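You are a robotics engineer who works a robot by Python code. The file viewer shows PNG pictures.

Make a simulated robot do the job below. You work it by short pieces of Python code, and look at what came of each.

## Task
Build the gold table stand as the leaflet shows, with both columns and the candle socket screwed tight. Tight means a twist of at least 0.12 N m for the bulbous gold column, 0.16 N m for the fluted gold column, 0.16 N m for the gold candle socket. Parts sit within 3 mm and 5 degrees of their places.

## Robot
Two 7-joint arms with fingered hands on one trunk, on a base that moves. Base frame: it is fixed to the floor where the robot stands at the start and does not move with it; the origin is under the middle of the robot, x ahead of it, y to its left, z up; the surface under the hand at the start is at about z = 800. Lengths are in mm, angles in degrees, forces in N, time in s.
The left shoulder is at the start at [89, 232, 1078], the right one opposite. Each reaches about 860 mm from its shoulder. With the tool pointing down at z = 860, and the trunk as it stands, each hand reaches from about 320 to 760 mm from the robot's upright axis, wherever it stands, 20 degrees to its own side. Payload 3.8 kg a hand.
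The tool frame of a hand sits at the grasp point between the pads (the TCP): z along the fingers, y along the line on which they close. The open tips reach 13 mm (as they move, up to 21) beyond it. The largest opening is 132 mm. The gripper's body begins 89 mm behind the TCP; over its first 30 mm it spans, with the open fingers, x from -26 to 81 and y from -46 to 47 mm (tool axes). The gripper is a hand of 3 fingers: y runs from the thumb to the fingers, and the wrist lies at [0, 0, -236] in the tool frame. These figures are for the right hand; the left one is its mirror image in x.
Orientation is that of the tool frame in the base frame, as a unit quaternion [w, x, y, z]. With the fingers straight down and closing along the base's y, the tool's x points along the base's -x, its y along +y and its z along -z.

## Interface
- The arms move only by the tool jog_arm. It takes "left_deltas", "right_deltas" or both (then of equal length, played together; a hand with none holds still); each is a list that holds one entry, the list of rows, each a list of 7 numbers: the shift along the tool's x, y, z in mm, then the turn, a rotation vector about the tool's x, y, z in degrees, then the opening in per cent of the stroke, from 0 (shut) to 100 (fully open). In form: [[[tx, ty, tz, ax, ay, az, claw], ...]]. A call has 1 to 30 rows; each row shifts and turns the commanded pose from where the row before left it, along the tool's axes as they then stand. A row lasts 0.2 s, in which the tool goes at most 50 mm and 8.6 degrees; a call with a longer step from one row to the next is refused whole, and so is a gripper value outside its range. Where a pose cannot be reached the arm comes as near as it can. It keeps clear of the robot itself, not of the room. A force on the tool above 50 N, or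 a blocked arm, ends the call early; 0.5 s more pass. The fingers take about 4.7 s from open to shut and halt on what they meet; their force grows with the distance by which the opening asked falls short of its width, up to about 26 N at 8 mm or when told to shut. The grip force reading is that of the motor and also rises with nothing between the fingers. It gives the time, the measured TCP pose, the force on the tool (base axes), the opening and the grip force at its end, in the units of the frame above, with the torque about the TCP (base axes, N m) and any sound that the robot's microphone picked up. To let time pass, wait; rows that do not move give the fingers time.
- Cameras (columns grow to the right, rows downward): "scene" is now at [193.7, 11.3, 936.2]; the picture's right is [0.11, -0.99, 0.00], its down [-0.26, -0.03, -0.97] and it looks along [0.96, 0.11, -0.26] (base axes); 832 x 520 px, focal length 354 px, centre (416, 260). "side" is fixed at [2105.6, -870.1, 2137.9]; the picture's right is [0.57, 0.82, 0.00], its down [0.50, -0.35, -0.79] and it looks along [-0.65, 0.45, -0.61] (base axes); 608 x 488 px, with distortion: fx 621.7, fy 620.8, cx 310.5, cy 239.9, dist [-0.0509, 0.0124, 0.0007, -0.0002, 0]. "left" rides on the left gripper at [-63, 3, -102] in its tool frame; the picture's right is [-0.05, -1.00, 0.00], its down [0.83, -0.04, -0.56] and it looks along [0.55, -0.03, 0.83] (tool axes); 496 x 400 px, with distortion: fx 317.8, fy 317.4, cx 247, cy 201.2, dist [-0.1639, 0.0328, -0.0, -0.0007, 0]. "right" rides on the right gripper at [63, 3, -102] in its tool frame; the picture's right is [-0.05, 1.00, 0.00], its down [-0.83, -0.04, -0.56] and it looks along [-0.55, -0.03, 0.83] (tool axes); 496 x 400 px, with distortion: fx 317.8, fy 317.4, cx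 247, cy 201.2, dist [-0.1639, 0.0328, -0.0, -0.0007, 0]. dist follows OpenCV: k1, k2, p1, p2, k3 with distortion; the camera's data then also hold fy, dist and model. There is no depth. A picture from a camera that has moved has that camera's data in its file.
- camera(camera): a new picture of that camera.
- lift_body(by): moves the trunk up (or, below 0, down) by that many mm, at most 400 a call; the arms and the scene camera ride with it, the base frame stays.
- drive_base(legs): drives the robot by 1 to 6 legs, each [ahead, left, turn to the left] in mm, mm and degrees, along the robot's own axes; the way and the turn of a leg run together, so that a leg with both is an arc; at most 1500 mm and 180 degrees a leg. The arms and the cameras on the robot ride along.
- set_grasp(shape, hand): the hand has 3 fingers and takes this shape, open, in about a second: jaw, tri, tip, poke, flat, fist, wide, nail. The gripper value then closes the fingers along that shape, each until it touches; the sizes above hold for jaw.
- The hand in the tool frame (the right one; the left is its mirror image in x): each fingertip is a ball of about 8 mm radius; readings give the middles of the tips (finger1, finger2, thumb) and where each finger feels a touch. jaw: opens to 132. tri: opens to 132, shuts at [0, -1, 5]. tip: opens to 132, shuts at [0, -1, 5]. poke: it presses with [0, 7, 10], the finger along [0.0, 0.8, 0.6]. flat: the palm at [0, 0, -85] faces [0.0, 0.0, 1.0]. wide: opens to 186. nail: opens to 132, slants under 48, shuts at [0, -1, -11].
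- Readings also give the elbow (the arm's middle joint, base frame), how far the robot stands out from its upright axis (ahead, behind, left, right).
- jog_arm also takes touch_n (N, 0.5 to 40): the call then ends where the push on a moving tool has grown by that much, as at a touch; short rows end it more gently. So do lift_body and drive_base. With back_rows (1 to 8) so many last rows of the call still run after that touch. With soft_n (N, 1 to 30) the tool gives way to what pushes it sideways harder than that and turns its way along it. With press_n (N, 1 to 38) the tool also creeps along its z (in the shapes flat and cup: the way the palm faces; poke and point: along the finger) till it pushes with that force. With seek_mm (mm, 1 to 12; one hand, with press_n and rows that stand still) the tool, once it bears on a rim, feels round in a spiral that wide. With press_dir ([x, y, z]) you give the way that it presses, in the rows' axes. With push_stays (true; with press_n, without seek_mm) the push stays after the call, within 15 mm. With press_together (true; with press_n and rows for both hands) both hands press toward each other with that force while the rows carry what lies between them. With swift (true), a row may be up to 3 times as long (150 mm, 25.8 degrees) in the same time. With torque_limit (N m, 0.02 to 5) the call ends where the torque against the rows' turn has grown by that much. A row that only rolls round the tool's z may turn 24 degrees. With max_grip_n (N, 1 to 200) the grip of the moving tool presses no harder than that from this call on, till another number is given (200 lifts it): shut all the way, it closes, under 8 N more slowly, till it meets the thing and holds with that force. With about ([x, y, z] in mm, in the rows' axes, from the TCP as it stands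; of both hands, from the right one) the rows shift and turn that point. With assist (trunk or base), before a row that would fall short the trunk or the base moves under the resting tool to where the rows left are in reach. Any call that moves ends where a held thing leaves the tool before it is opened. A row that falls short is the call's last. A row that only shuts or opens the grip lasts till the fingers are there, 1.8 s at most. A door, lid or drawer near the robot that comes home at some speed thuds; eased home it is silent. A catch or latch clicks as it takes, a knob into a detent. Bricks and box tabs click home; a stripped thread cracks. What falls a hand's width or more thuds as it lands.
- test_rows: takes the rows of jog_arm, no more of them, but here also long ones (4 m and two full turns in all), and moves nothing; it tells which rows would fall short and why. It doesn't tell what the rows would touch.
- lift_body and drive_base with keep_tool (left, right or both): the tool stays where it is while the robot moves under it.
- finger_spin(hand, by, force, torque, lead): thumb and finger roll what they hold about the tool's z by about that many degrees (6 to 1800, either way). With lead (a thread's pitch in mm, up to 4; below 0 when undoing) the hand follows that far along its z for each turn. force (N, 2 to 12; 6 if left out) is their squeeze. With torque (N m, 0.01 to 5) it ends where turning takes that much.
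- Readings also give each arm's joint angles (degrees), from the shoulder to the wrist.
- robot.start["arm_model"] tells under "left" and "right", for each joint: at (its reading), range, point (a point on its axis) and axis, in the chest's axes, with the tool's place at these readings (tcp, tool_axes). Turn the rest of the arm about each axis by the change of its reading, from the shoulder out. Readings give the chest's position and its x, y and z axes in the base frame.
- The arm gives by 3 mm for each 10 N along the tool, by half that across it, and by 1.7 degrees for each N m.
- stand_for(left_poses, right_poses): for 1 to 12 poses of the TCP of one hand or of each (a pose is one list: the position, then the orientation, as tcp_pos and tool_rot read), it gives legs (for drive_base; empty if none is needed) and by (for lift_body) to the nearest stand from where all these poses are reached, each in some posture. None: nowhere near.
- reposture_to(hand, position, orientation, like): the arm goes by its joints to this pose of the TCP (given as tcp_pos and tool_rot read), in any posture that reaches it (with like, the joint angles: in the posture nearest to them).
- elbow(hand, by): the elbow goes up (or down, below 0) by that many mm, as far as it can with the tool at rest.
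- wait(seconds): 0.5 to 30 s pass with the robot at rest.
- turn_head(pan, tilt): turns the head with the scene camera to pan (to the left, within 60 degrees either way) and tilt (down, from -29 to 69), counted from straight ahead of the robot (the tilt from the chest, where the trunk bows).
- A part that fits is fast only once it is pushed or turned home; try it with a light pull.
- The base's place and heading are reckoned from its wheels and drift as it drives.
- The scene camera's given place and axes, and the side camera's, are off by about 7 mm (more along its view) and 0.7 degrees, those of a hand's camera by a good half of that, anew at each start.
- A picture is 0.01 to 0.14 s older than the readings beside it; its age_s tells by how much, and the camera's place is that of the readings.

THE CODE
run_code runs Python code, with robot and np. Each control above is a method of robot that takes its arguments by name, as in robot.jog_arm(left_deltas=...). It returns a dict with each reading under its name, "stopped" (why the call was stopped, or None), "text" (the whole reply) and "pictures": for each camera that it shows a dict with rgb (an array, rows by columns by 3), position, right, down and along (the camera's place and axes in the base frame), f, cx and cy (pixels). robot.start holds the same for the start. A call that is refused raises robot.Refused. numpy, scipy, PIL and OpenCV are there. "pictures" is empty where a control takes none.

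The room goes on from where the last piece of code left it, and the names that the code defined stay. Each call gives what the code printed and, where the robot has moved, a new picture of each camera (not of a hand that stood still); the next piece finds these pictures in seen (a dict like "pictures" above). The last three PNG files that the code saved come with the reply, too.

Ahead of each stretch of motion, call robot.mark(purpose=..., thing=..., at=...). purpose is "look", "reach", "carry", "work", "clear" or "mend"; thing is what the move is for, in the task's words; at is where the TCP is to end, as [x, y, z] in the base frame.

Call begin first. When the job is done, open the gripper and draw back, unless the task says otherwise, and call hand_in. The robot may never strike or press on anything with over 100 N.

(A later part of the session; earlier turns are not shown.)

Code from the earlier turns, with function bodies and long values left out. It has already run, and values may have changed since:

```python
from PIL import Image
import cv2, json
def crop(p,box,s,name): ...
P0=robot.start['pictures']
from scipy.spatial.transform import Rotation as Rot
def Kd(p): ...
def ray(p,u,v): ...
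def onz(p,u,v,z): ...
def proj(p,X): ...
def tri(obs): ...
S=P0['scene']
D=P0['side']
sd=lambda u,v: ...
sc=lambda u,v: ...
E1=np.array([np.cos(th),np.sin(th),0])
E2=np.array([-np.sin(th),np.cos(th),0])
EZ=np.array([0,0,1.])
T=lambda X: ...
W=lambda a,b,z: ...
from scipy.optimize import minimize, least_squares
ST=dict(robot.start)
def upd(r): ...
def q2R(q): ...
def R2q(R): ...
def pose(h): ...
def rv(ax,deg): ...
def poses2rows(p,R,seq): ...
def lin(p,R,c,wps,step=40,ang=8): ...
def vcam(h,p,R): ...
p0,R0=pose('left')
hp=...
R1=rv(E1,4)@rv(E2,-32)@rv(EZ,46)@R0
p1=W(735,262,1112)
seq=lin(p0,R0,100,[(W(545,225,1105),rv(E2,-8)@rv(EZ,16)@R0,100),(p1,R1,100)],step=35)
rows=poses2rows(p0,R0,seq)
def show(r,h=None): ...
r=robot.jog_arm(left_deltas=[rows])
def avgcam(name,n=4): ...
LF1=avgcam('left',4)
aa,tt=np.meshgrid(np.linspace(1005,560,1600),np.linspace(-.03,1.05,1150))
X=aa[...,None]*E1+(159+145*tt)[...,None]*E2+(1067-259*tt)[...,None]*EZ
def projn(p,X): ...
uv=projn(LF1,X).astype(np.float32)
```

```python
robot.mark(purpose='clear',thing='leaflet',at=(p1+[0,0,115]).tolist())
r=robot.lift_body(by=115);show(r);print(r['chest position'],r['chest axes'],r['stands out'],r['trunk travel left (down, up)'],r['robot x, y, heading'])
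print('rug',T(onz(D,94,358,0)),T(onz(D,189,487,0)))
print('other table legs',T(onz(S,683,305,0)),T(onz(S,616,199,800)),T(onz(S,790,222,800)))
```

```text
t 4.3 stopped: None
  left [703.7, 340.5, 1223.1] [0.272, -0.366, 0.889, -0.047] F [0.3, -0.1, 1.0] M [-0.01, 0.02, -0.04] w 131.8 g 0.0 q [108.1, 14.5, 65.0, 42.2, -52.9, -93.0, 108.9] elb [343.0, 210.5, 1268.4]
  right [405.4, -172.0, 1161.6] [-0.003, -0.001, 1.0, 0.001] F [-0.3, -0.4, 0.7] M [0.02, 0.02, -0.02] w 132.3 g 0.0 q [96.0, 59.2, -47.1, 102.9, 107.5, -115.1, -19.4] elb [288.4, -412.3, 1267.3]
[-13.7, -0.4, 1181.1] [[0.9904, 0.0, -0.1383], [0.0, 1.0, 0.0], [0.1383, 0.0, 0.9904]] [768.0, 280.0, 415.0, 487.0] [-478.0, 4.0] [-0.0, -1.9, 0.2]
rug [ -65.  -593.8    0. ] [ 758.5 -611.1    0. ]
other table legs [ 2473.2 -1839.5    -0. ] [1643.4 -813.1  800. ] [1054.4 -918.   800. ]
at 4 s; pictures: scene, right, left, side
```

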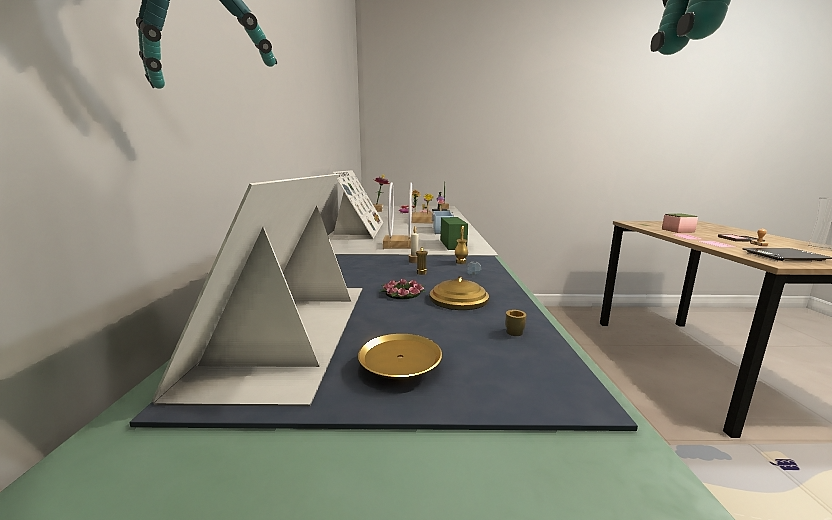

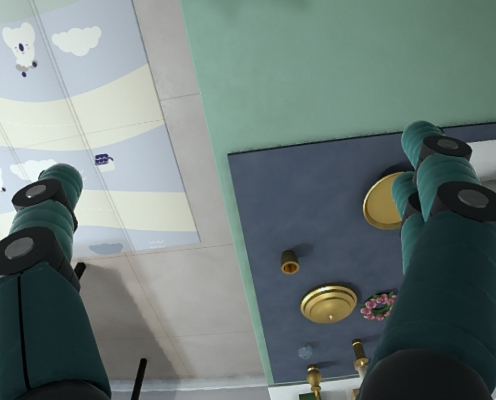

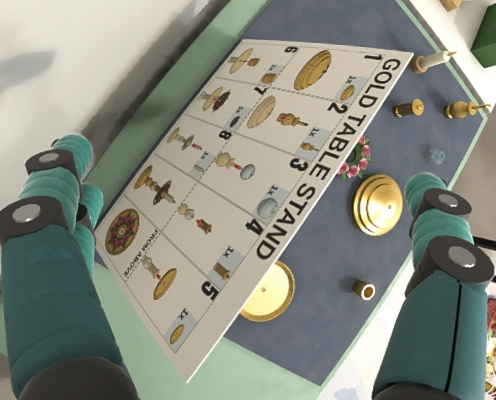

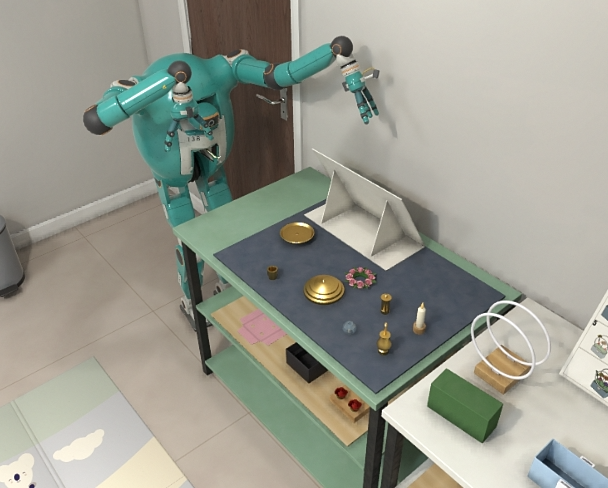

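```python
P1={k:avgcam(k,3) for k in('scene','left','right','side')}
ST1=dict(ST)
print({k:v for k,v in P1['scene'].items() if k!='rgb'})
print('other table leg',T(onz(P1['scene'],733,436,0)),T(onz(P1['scene'],604,325,0)))
AM=robot.start['arm_model']
def fk(h,q,full=False):
    m=AM[h];R=np.eye(3);t=np.zeros(3);pts=[]
    for i in range(7):
        ax=np.array(m['axis'][i]);pt=np.array(m['point'][i]);pts.append(R@pt+t)
        Ri=Rot.from_rotvec(ax/np.linalg.norm(ax)*np.radians(q[i]-m['at'][i])).as_matrix()
        t=t+R@(pt-Ri@pt);R=R@Ri
    p=R@np.array(m['tcp'])+t;Rt=R@np.array(m['tool_axes']).T
    return (p,Rt,np.array(pts)) if full else (p,Rt)
def chest(): return np.array(ST['chest position']),np.array(ST['chest axes']).T
for h in('left','right'):
    cp,cR=chest();p,R,pts=fk(h,ST[h+'_joint angles'],True);print(h,cp+cR@p,pose(h)[0],cp+cR@pts[3],cp+cR@pts[1]);print(np.round(cR@R,2).tolist(),np.round(pose(h)[1],2).tolist())
print(robot.start['text'])
```

```text
{'position': array([ 210.1,   11.3, 1085.7]), 'right': array([ 0.1, -1. , -0. ]), 'down': array([-0.3, -0. , -1. ]), 'along': array([ 1. ,  0.1, -0.3]), 'f': 354.3, 'cx': 416.0, 'cy': 260.0, 'age_s': 0.025}
other table leg [ 1436.3 -1316.5     0. ] [ 2479.7 -1314.3     0. ]
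left [ 702.9  339.1 1223.4] [ 703.7  340.5 1223.1] [ 344.7  212.5 1268.7] [  28.8  234.6 1201. ]
[[-0.58, -0.62, 0.52], [-0.68, 0.73, 0.12], [-0.45, -0.28, -0.85]] [[-0.58, -0.62, 0.52], [-0.68, 0.73, 0.12], [-0.45, -0.28, -0.85]]
right [ 406.  -172.3 1162.2] [ 405.4 -172.  1161.6] [ 291.6 -413.7 1264.8] [  29.2 -236.7 1196.8]
[[-1.0, -0.0, -0.0], [-0.0, 1.0, 0.0], [0.0, 0.0, -1.0]] [[-1.0, -0.0, -0.01], [-0.0, 1.0, 0.0], [0.01, 0.0, -1.0]]
clock: 0.0
left_tcp_pos: [480.6, 245.4, 1058.0]
left_tool_rot: [0.0, 0.001, 1.0, 0.0]
left_wrist_force: [0.3, 0.1, 0.1]
left_moment: [0.01, -0.01, 0.02]
left_gripper_width: 131.8
left_grip_force: 0.0
left_shape: jaw
left_fingertips: [[-12.7, 73.6, 5.1], [12.5, 74.3, 4.7], [0.0, -75.1, 3.7]]
left_joint angles: [143.8, -14.0, 87.8, 99.3, -108.3, -115.2, 29.0]
left_elbow: [325.9, 27.2, 1161.6]
right_tcp_pos: [403.7, -171.7, 1048.8]
right_tool_rot: [0.0, 0.001, 1.0, 0.0]
right_wrist_force: [-0.3, 0.2, -0.4]
right_moment: [0.02, -0.02, -0.02]
right_gripper_width: 132.3
right_grip_force: 0.1
right_shape: jaw
right_fingertips: [[11.4, 74.5, 5.0], [-12.1, 74.2, 4.8], [0.6, -75.6, 4.1]]
right_joint angles: [117.6, 69.1, -45.0, 114.5, 116.5, -115.2, -8.8]
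right_elbow: [337.2, -429.1, 1147.0]
trunk travel left (down, up): [-363.0, 119.0]
robot x, y, heading: [-0.1, -1.9, 0.2]
stands out: [567.0, 280.0, 329.0, 502.0]
chest position: [43.3, -0.6, 1061.0]
chest axes: [[0.8833, 0.0, -0.4688], [0.0, 1.0, 0.0], [0.4688, 0.0, 0.8833]]
head pan, tilt: [6.4, 15.1]
at 4 s; pictures: none, as the robot has not moved
```

```python
QN={'right':np.array([75,45,-45,80,100,-95,-20.]),'left':np.array([75,45,-45,80,100,-95,-20.])}
def ik(h,pc,Rc,q0=None,w=0.03):
    rg=np.array(AM[h]['range']);q0=np.clip(QN[h] if q0 is None else np.array(q0,float),rg[:,0]+.01,rg[:,1]-.01)
    def f(q):
        p,R=fk(h,q);return np.r_[p-pc,3*np.degrees(Rot.from_matrix(R.T@Rc).as_rotvec()),w*(q-q0)*[1,1,1,.5,.5,.5,.1]]
    s=least_squares(f,q0,bounds=(rg[:,0],rg[:,1]));return s.x,np.linalg.norm(s.fun[:6])
RD=np.array([[-1,0,0],[0,1,0],[0,0,-1.]])
cp,cR=chest();cpl=cp-[0,-1.9,0]
print(fk('left',QN['left'],True),fk('right',QN['right'],True))
pts=dict(dish=('left',662,12,826),dishup=('left',662,12,900),sockL=('left',767,-184,826),sockR=('right',767,-184,826),wreathR=('right',968,21,815),wreathL=('left',968,21,815),candle=('right',1238,-4,880),candleup=('right',1238,-4,950),bulb=('right',1226,-142,840),ball=('right',1109,-164,820),flut=('right',1120,-25,850),b880=('right',929,-104,880),b1030=('right',929,-104,1030),b1140=('right',929,-104,1140),bL1050=('left',929,-104,1050))
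for a0,b0 in[(950,-560),(950,-590)]:
    print(a0,b0)
    for n,(h,a,b,z) in pts.items():
        p=np.array([b-b0,-(a-a0),z]);q,e=ik(h,cR.T@(p-cpl),cR.T@RD);print('  ',n,q,round(e,1))
```

```text
(array([ 530.7,  101.3, -109.9]), array([[ 0.9,  0.3, -0.1],
       [ 0.3, -0.9, -0.4],
       [-0.2,  0.4, -0.9]]), array([[ 20. , 173.9,   0. ],
       [ 39.7, 238.4,  14.5],
       [122.3, 288.1,   6.7],
       [330. , 381.1,  -0.1],
       [413.4, 335.9,  30.5],
       [543.4, 199.7, 104.7],
       [540.4, 176.8,  54.7]])) (array([ 530.9, -101.4, -110.2]), array([[-0.9,  0.3, -0.1],
       [ 0.3,  0.9,  0.4],
       [ 0.2,  0.4, -0.9]]), array([[  20. , -173.9,    0. ],
       [  39.7, -238.5,   14.4],
       [ 122.3, -288.1,    6.6],
       [ 330. , -381.1,   -0.1],
       [ 413.5, -335.8,   30.4],
       [ 543.5, -199.7,  104.5],
       [ 540.6, -176.8,   54.5]]))
950 -560
   dish [ 66.4  45.  -52.8  62.1  71.3 -86.5 116.4] 0.0
   dishup [ 70.9  48.8 -50.2  67.1  74.1 -94.3 118.6] 0.0
   sockL [ 55.3  54.3 -57.6 116.5  67.9 -90.8 158.8] 0.0
   sockR [ 79.9  -5.3 -66.8  62.9  63.5 -90.7  -9.8] 0.0
   wreathR [ 81.2   8.9 -57.5  33.8  65.5 -83.6 -52. ] 0.0
   wreathL [ 87.9  -3.2 -56.2  11.6  66.5 -78.7 120.6] 1.5
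   candle [ 67.6  50.7 -50.8  72.   74.3 -92.3 -59.1] 0.0
   candleup [ 72.7  53.1 -48.   73.9  77.2 -99.6 -58. ] 0.0
   bulb [ 53.3  65.4 -52.9 108.5  74.4 -86.1 -38.5] 0.0
   ball [ 57.7  49.7 -58.8 110.8  67.2 -91.  -22. ] 0.0
   flut [ 68.7  40.  -55.   76.8  70.3 -91.7 -44.2] 0.0
   b880 [ 77.   21.3 -60.3  82.6  69.6 -97.  -18.5] 0.0
   b1030 [  90.6   24.2  -52.6   83.3   82.1 -108.6  -15.5] 0.0
   b1140 [ 103.2   25.1  -49.6   75.1   90.8 -115.   -17. ] 0.0
   bL1050 [  89.8   30.   -50.2   87.9   84.7 -111.   163.8] 0.0
950 -590
   dish [ 70.7  39.1 -53.   48.   70.5 -85.3 109.3] 0.0
   dishup [ 74.9  43.5 -50.9  54.3  72.5 -93.2 112.2] 0.0
   sockL [ 57.1  52.2 -57.  109.8  68.6 -90.7 154.5] 0.0
   sockR [ 81.6  -7.  -64.9  54.3  63.5 -89.1 -16.2] 0.0
   wreathR [ 87.7   1.  -61.2  11.   72.4 -76.2 -63.9] 8.9
   wreathL [ 88.8  -2.  -65.2  10.9  75.6 -73.6 119.5] 17.5
   candle [ 71.3  45.8 -51.3  60.4  72.9 -91.7 -65. ] 0.0
   candleup [ 76.3  48.4 -49.   62.7  75.1 -98.9 -63.8] 0.0
   bulb [ 55.5  61.9 -52.6 101.3  74.3 -87.2 -42.4] 0.0
   ball [ 59.4  47.6 -58.1 104.   67.8 -90.7 -26.5] 0.0
   flut [ 71.6  36.1 -54.9  66.3  69.8 -90.7 -50.1] 0.0
   b880 [ 78.6  19.3 -59.6  74.1  69.3 -95.8 -24.5] 0.0
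   b1030 [  92.    22.5  -52.7   74.9   80.1 -107.8  -21.9] 0.0
   b1140 [ 104.2   22.7  -49.3   66.1   86.8 -115.   -24.3] 0.0
   bL1050 [  91.2   28.3  -50.6   79.7   82.4 -110.3  157.4] 0.0
at 4 s; pictures: none, as the robot has not moved
```

```python
robot.mark(purpose='reach',thing='bulbous gold column',at=W(1120,-170,1160).tolist())
r=robot.drive_base(legs=[[10,-288,6],[0,-525,90],[0,-250,0]]);show(r);print(r['robot x, y, heading'],T(np.r_[r['robot x, y, heading'][:2],0]))
r=robot.turn_head(pan=0,tilt=30);upd(r)
```

```text
t 14.7 stopped: None
  left [250.3, 102.5, 1227.5] [-0.221, 0.9, -0.336, -0.169] F [-0.3, -0.5, -0.2] M [0.02, -0.01, -0.01] w 131.8 g 0.1 q [108.3, 14.6, 64.9, 42.2, -53.0, -93.1, 108.9] elb [406.5, -243.8, 1269.2]
  right [785.5, -153.6, 1162.9] [0.0, 0.733, -0.68, 0.001] F [0.2, -0.2, 0.2] M [-0.02, 0.03, 0.01] w 132.3 g 0.0 q [96.1, 59.4, -46.9, 103.1, 107.6, -115.1, -19.2] elb [1035.7, -250.7, 1264.9]
[642.2, -569.1, 94.1] [ 577.  -635.1    0. ]
at 16 s; pictures: scene, right, left, side
```

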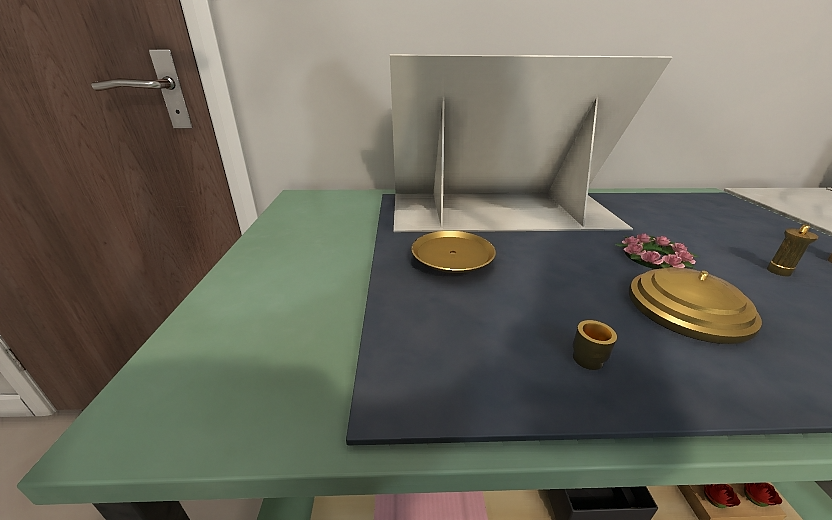

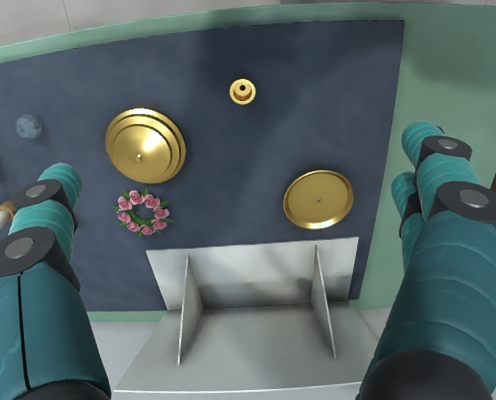

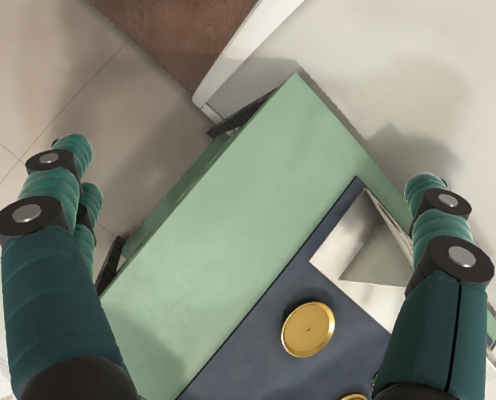

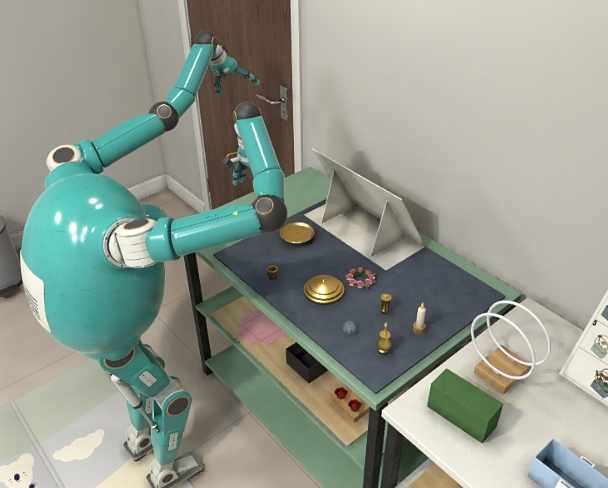

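```python
P2={k:avgcam(k,3) for k in('scene','left','right','side')};ST2=dict(ST)
s=P2['scene']
def toRobot(X):
    x,y,h=ST['robot x, y, heading'];return rv(EZ,-h)@(np.array(X)-[x,y,0])
for n,uv,z in[('corner',(18,486),800),('edge',(830,461),800),('backl',(283,190),800),('backr',(722,188),800),('stud',(705,272),850),('dish',(453,252),818)]:
    X=onz(s,*uv,z);print(n,T(X),toRobot(X))
crop(P2['right'],(90,60,370,250),5,'a.png');crop(s,(560,210,832,380),5,'b.png')
```

```text
corner [ 312.  -286.9  800. ] [338.3 277.9 800. ]
edge [ 896.7 -287.5  800. ] [ 359.2 -306.4  800. ]
backl [311.5 343.8 800. ] [968.5 301.5 800. ]
backr [1305.   326.7  800. ] [ 987.9 -691.9  800. ]
stud [ 920.  -103.5  850. ] [ 543.9 -322.9  850. ]
dish [651.9  10.3 818. ] [647.8 -50.8 818. ]
at 16 s; pictures: a.png, b.png
```

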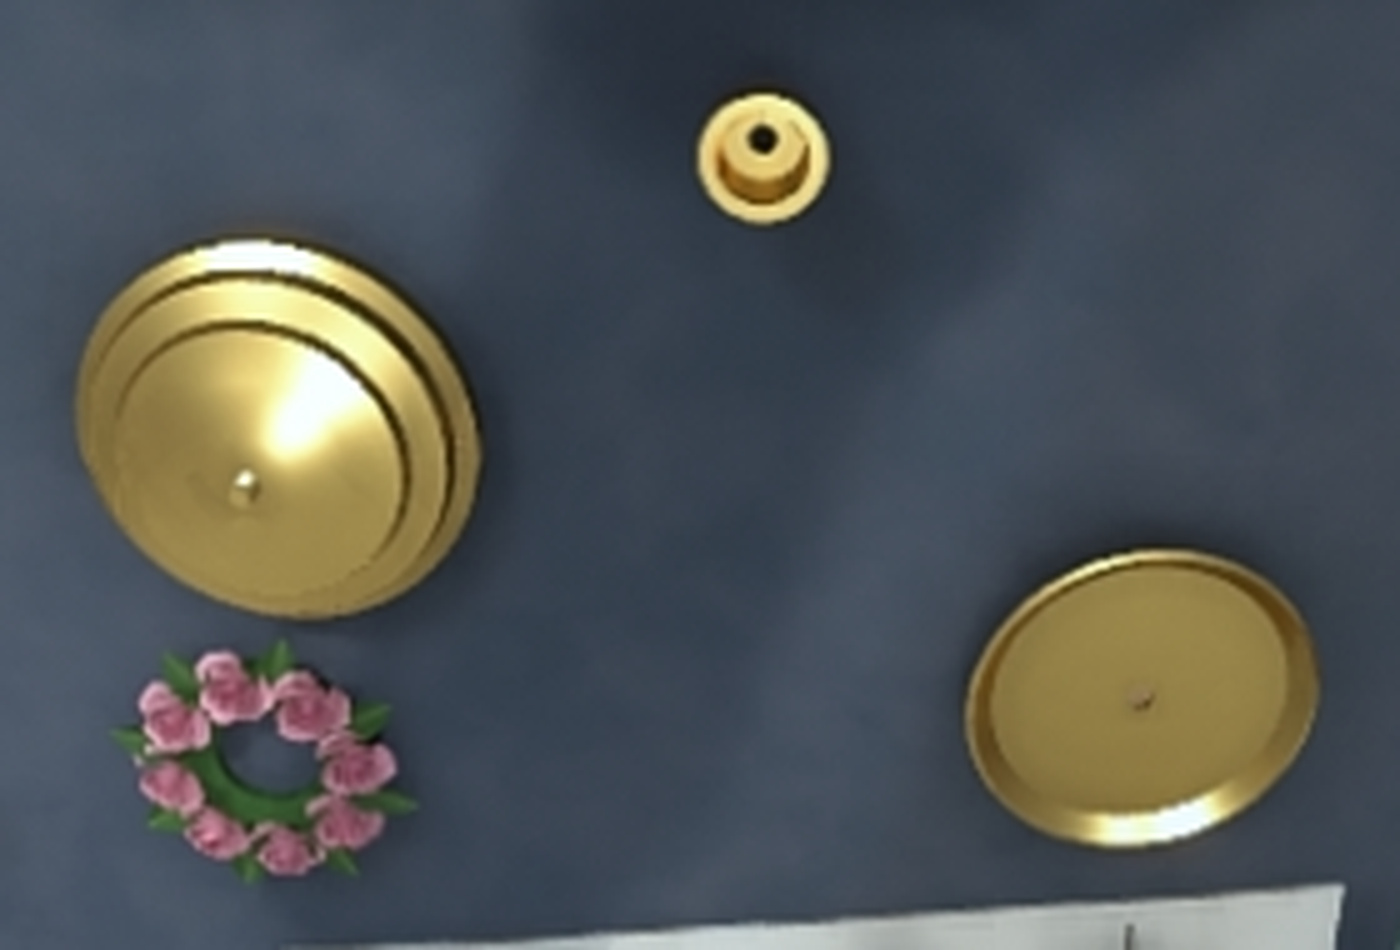

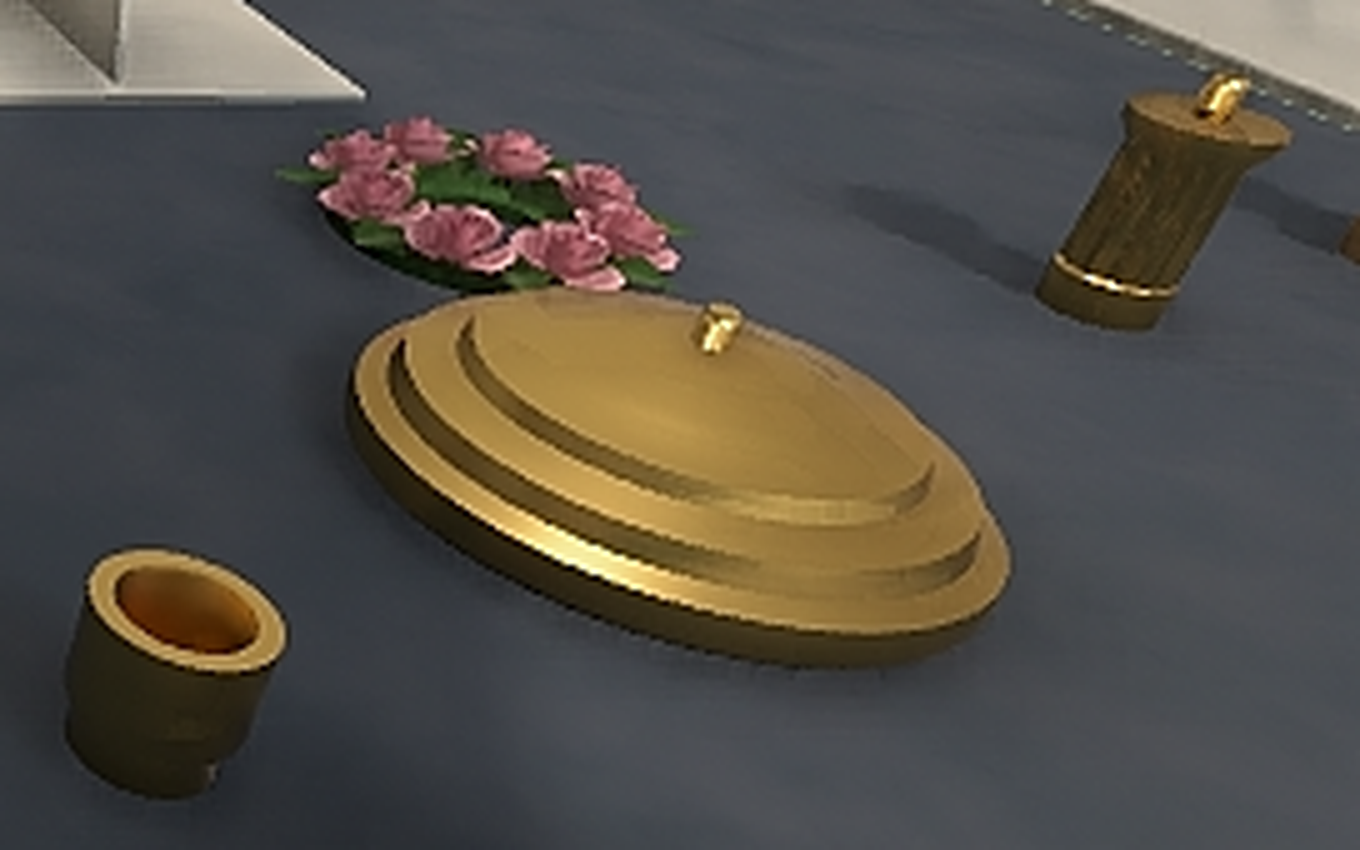

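```python
r=robot.drive_base(legs=[[63,-366,2.1]]);show(r);print(r['robot x, y, heading'],T(np.r_[r['robot x, y, heading'][:2],0]))
P3={k:avgcam(k,4) for k in('scene','left','right','side')}
upd(robot.camera(camera='side'));ST3=dict(ST);print(ST['robot x, y, heading'],ST['chest position'])
crop(P3['scene'],(280,180,832,400),3,'a.png');crop(P3['right'],(60,40,440,280),4,'b.png')
```

```text
t 19.8 stopped: None
  left [586.1, 185.2, 1226.8] [-0.219, 0.906, -0.319, -0.173] F [0.6, -0.2, -0.6] M [0.02, -0.04, 0.04] w 131.8 g 0.1 q [108.3, 14.6, 64.9, 42.2, -53.0, -93.1, 108.9] elb [757.3, -156.8, 1270.0]
  right [1130.9, -51.5, 1165.1] [-0.001, 0.745, -0.667, -0.001] F [0.6, 0.5, 0.5] M [-0.02, -0.01, 0.0] w 132.3 g 0.1 q [96.1, 59.4, -46.9, 103.1, 107.6, -115.1, -19.3] elb [1381.3, -137.3, 1265.6]
[1000.4, -475.9, 96.4] [ 943.2 -581.2    0. ]
[1000.4, -475.9, 96.4] [1004.4, -487.6, 1181.1]
at 20 s; pictures: scene, right, left, side, a.png, b.png
```

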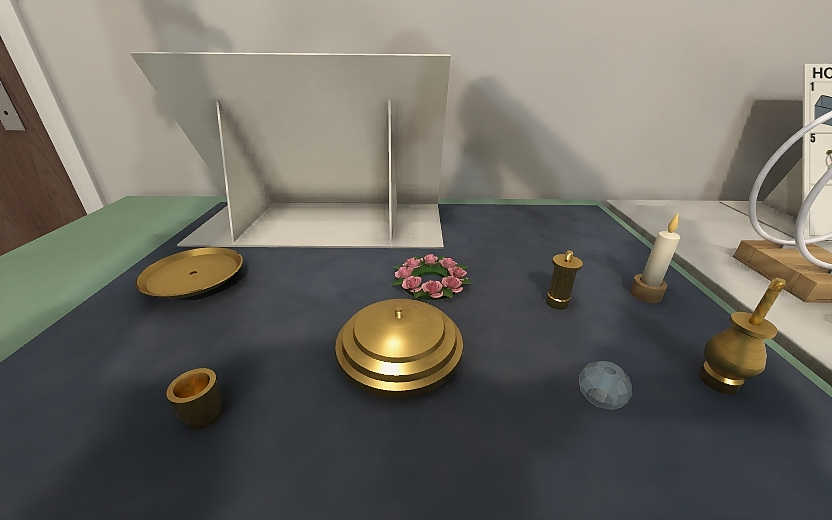

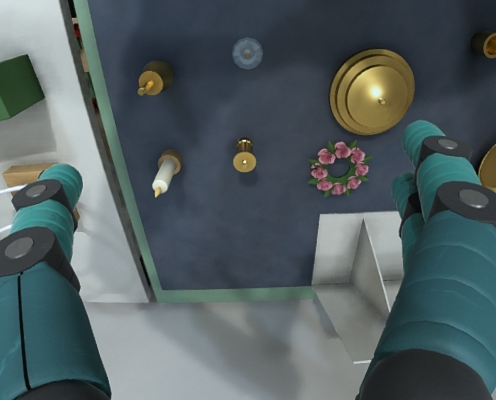

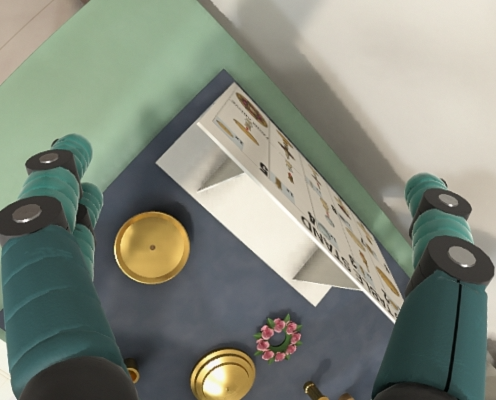

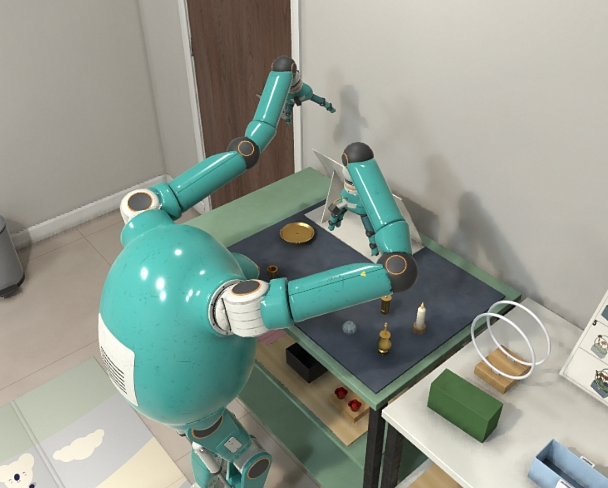

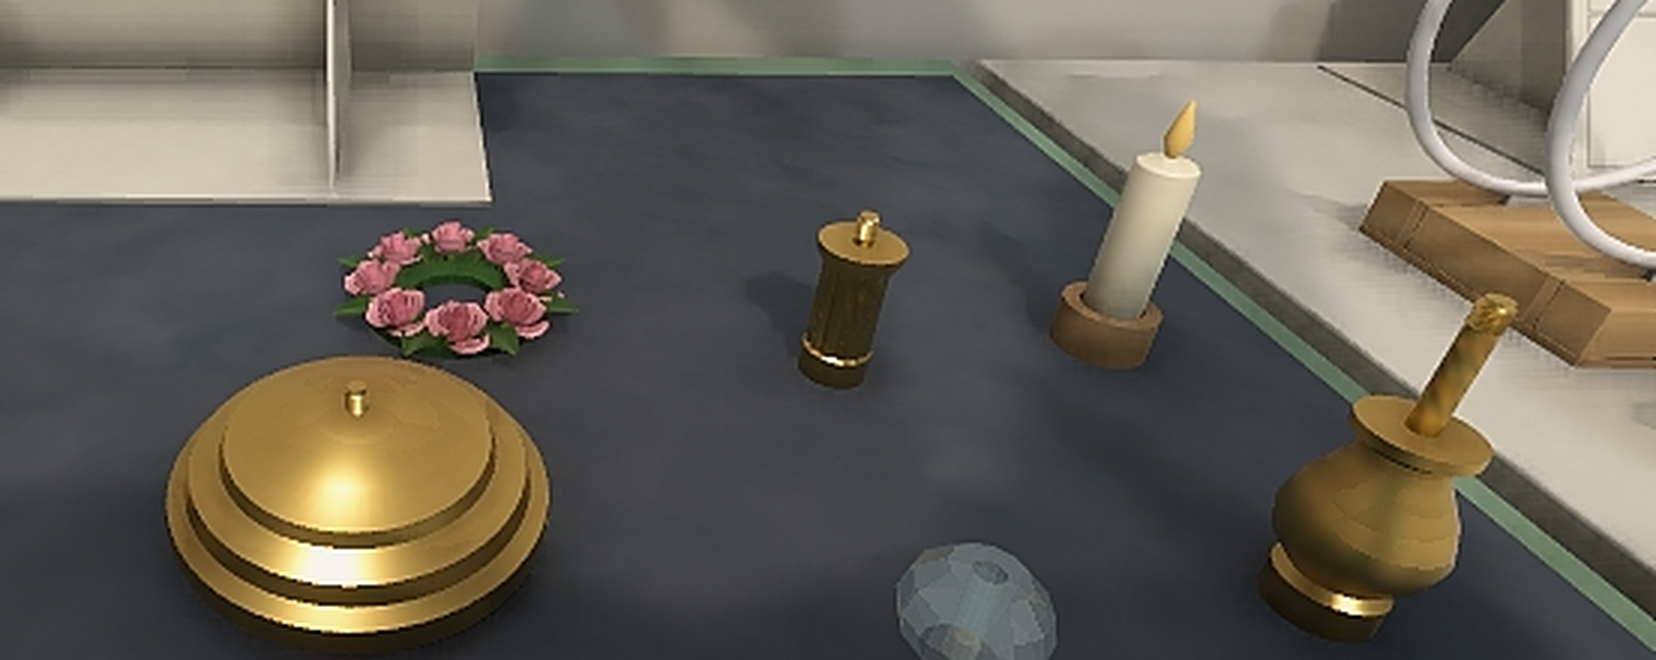

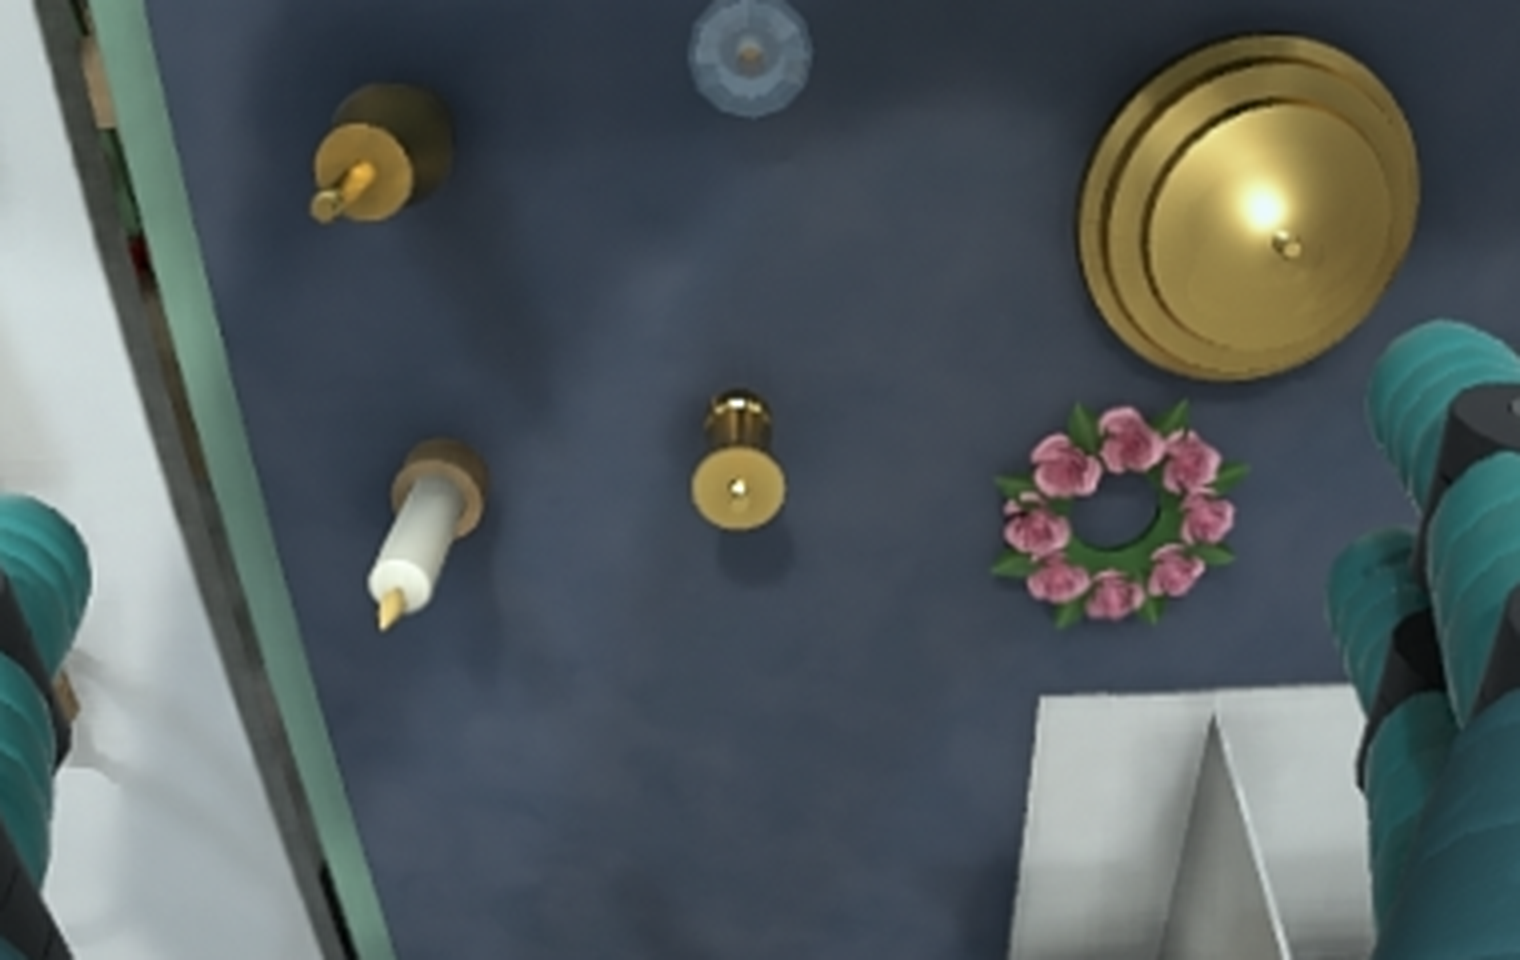

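```python
from PIL import ImageDraw
s3=P3['scene'];r3=P3['right'];l3=P3['left']
fs=lambda u,v:(s3,280+u/3,180+v/3); fr=lambda u,v:(r3,60+u/4,40+v/4)
PT={}
for n,a,b in[('stud',(357,387),(1292,250)),('bulbtop',(1497,303),(325,207)),('fluttop',(869,215),(738,499)),('flame',(1192,100),(381,631)),('lbr',(490,200),(1041,696))]:
    PT[n],e=tri([fs(*a),fr(*b)]);print(n,PT[n],T(PT[n]),e)
PT['dish'],e=tri([(s3,193.5,273),(l3,153,247.5)]);print(T(PT['dish']),e)
PT['lbl'],e=tri([(s3,178,245),(l3,156,162)]);print(T(PT['lbl']),e)
PT['ltl'],e=tri([(s3,131,53),(l3,197,123)]);print(T(PT['ltl']),e)
PT['ltr'],e=tri([(s3,450,55),(r3,354,362)]);print(T(PT['ltr']),e)
PT['mbr'],e=tri([(s3,598,205),(r3,162,290)]);print(T(PT['mbr']),e)
PT['mbl'],e=tri([(s3,219,203),(l3,224,69)]);print(T(PT['mbl']),e)
PT['sock']=onz(s3,192,384,838)
PT['mfl']=onz(P2['scene'],346,441,806)
VIEWS={'s0':(P0['scene'],'scene',0),'r0':(P0['right'],'right',0),'s1':(P1['scene'],'scene',0),'r1':(P1['right'],'right',0),'l1':(P1['left'],'left',0),
 's2':(P2['scene'],'scene',1),'r2':(P2['right'],'right',1),'l2':(P2['left'],'left',1),'s3':(s3,'scene',2),'r3':(r3,'right',2),'l3':(l3,'left',2)}
def montage(items,name,h=14,s=7,cols=8):
    n=len(items);rows=(n+cols-1)//cols;w=2*h*s
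    M=Image.new('RGB',(cols*200,rows*200));out=[]
    for i,(lab,p,uv) in enumerate(items):
        u0,v0=int(round(uv[0]))-h,int(round(uv[1]))-h
        im=Image.fromarray(p['rgb']).crop((u0,v0,u0+2*h,v0+2*h)).resize((w,w),Image.BICUBIC)
        im=Image.fromarray((255*(np.array(im)/255.)**0.75).astype(np.uint8))
        d=ImageDraw.Draw(im);d.text((2,2),f'{i} {lab}',fill=(255,60,60))
        M.paste(im,(i%cols*200,i//cols*200));out.append((lab,u0-(i%cols*200)/s,v0-(i//cols*200)/s,s))
    M.save(name);return out
items=[]
for vn,(p,c,st) in VIEWS.items():
    for n,X in PT.items():
        d=X-p['position']
        if d@p['along']/np.linalg.norm(d)<0.55: continue
        uv=projn(p,X);H,Wd=p['rgb'].shape[:2]
        if 3<uv[0]<Wd-3 and 3<uv[1]<H-3: items.append(((vn,n),p,uv))
print(len(items));MA=montage(items[:48],'a.png');MB=montage(items[48:96],'b.png');MC=montage(items[96:],'c.png')
```

```text
stud [939.6 -11.2 854.7] [ 932.9 -112.6  854.7] [5.1 5.1]
bulbtop [1241.3  -14.1  909.4] [1232.5 -148.1  909.4] [9.4 9.4]
fluttop [1118.2   91.3  869.6] [1121.5  -30.   869.6] [8.3 8.3]
flame [1238.9  131.4  905.1] [1245.8   -3.2  905.1] [8.7 8.7]
lbr [973.5 215.9 802.2] [991.1 109.5 802.2] [6.9 6.9]
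[663.1  10.2 820.8] [3.3 3.3]
[574.7 117.1 804.9] [3.2 3.2]
[ 574.3  158.7 1063.7] [1.9 1.9]
[ 989.9  163.  1059.3] [3.4 3.4]
[1328.9  322.1  789. ] [9.2 9.2]
[545.3 311.6 801.6] [5.8 5.8]
108
at 20 s; pictures: a.png, b.png, c.png
```

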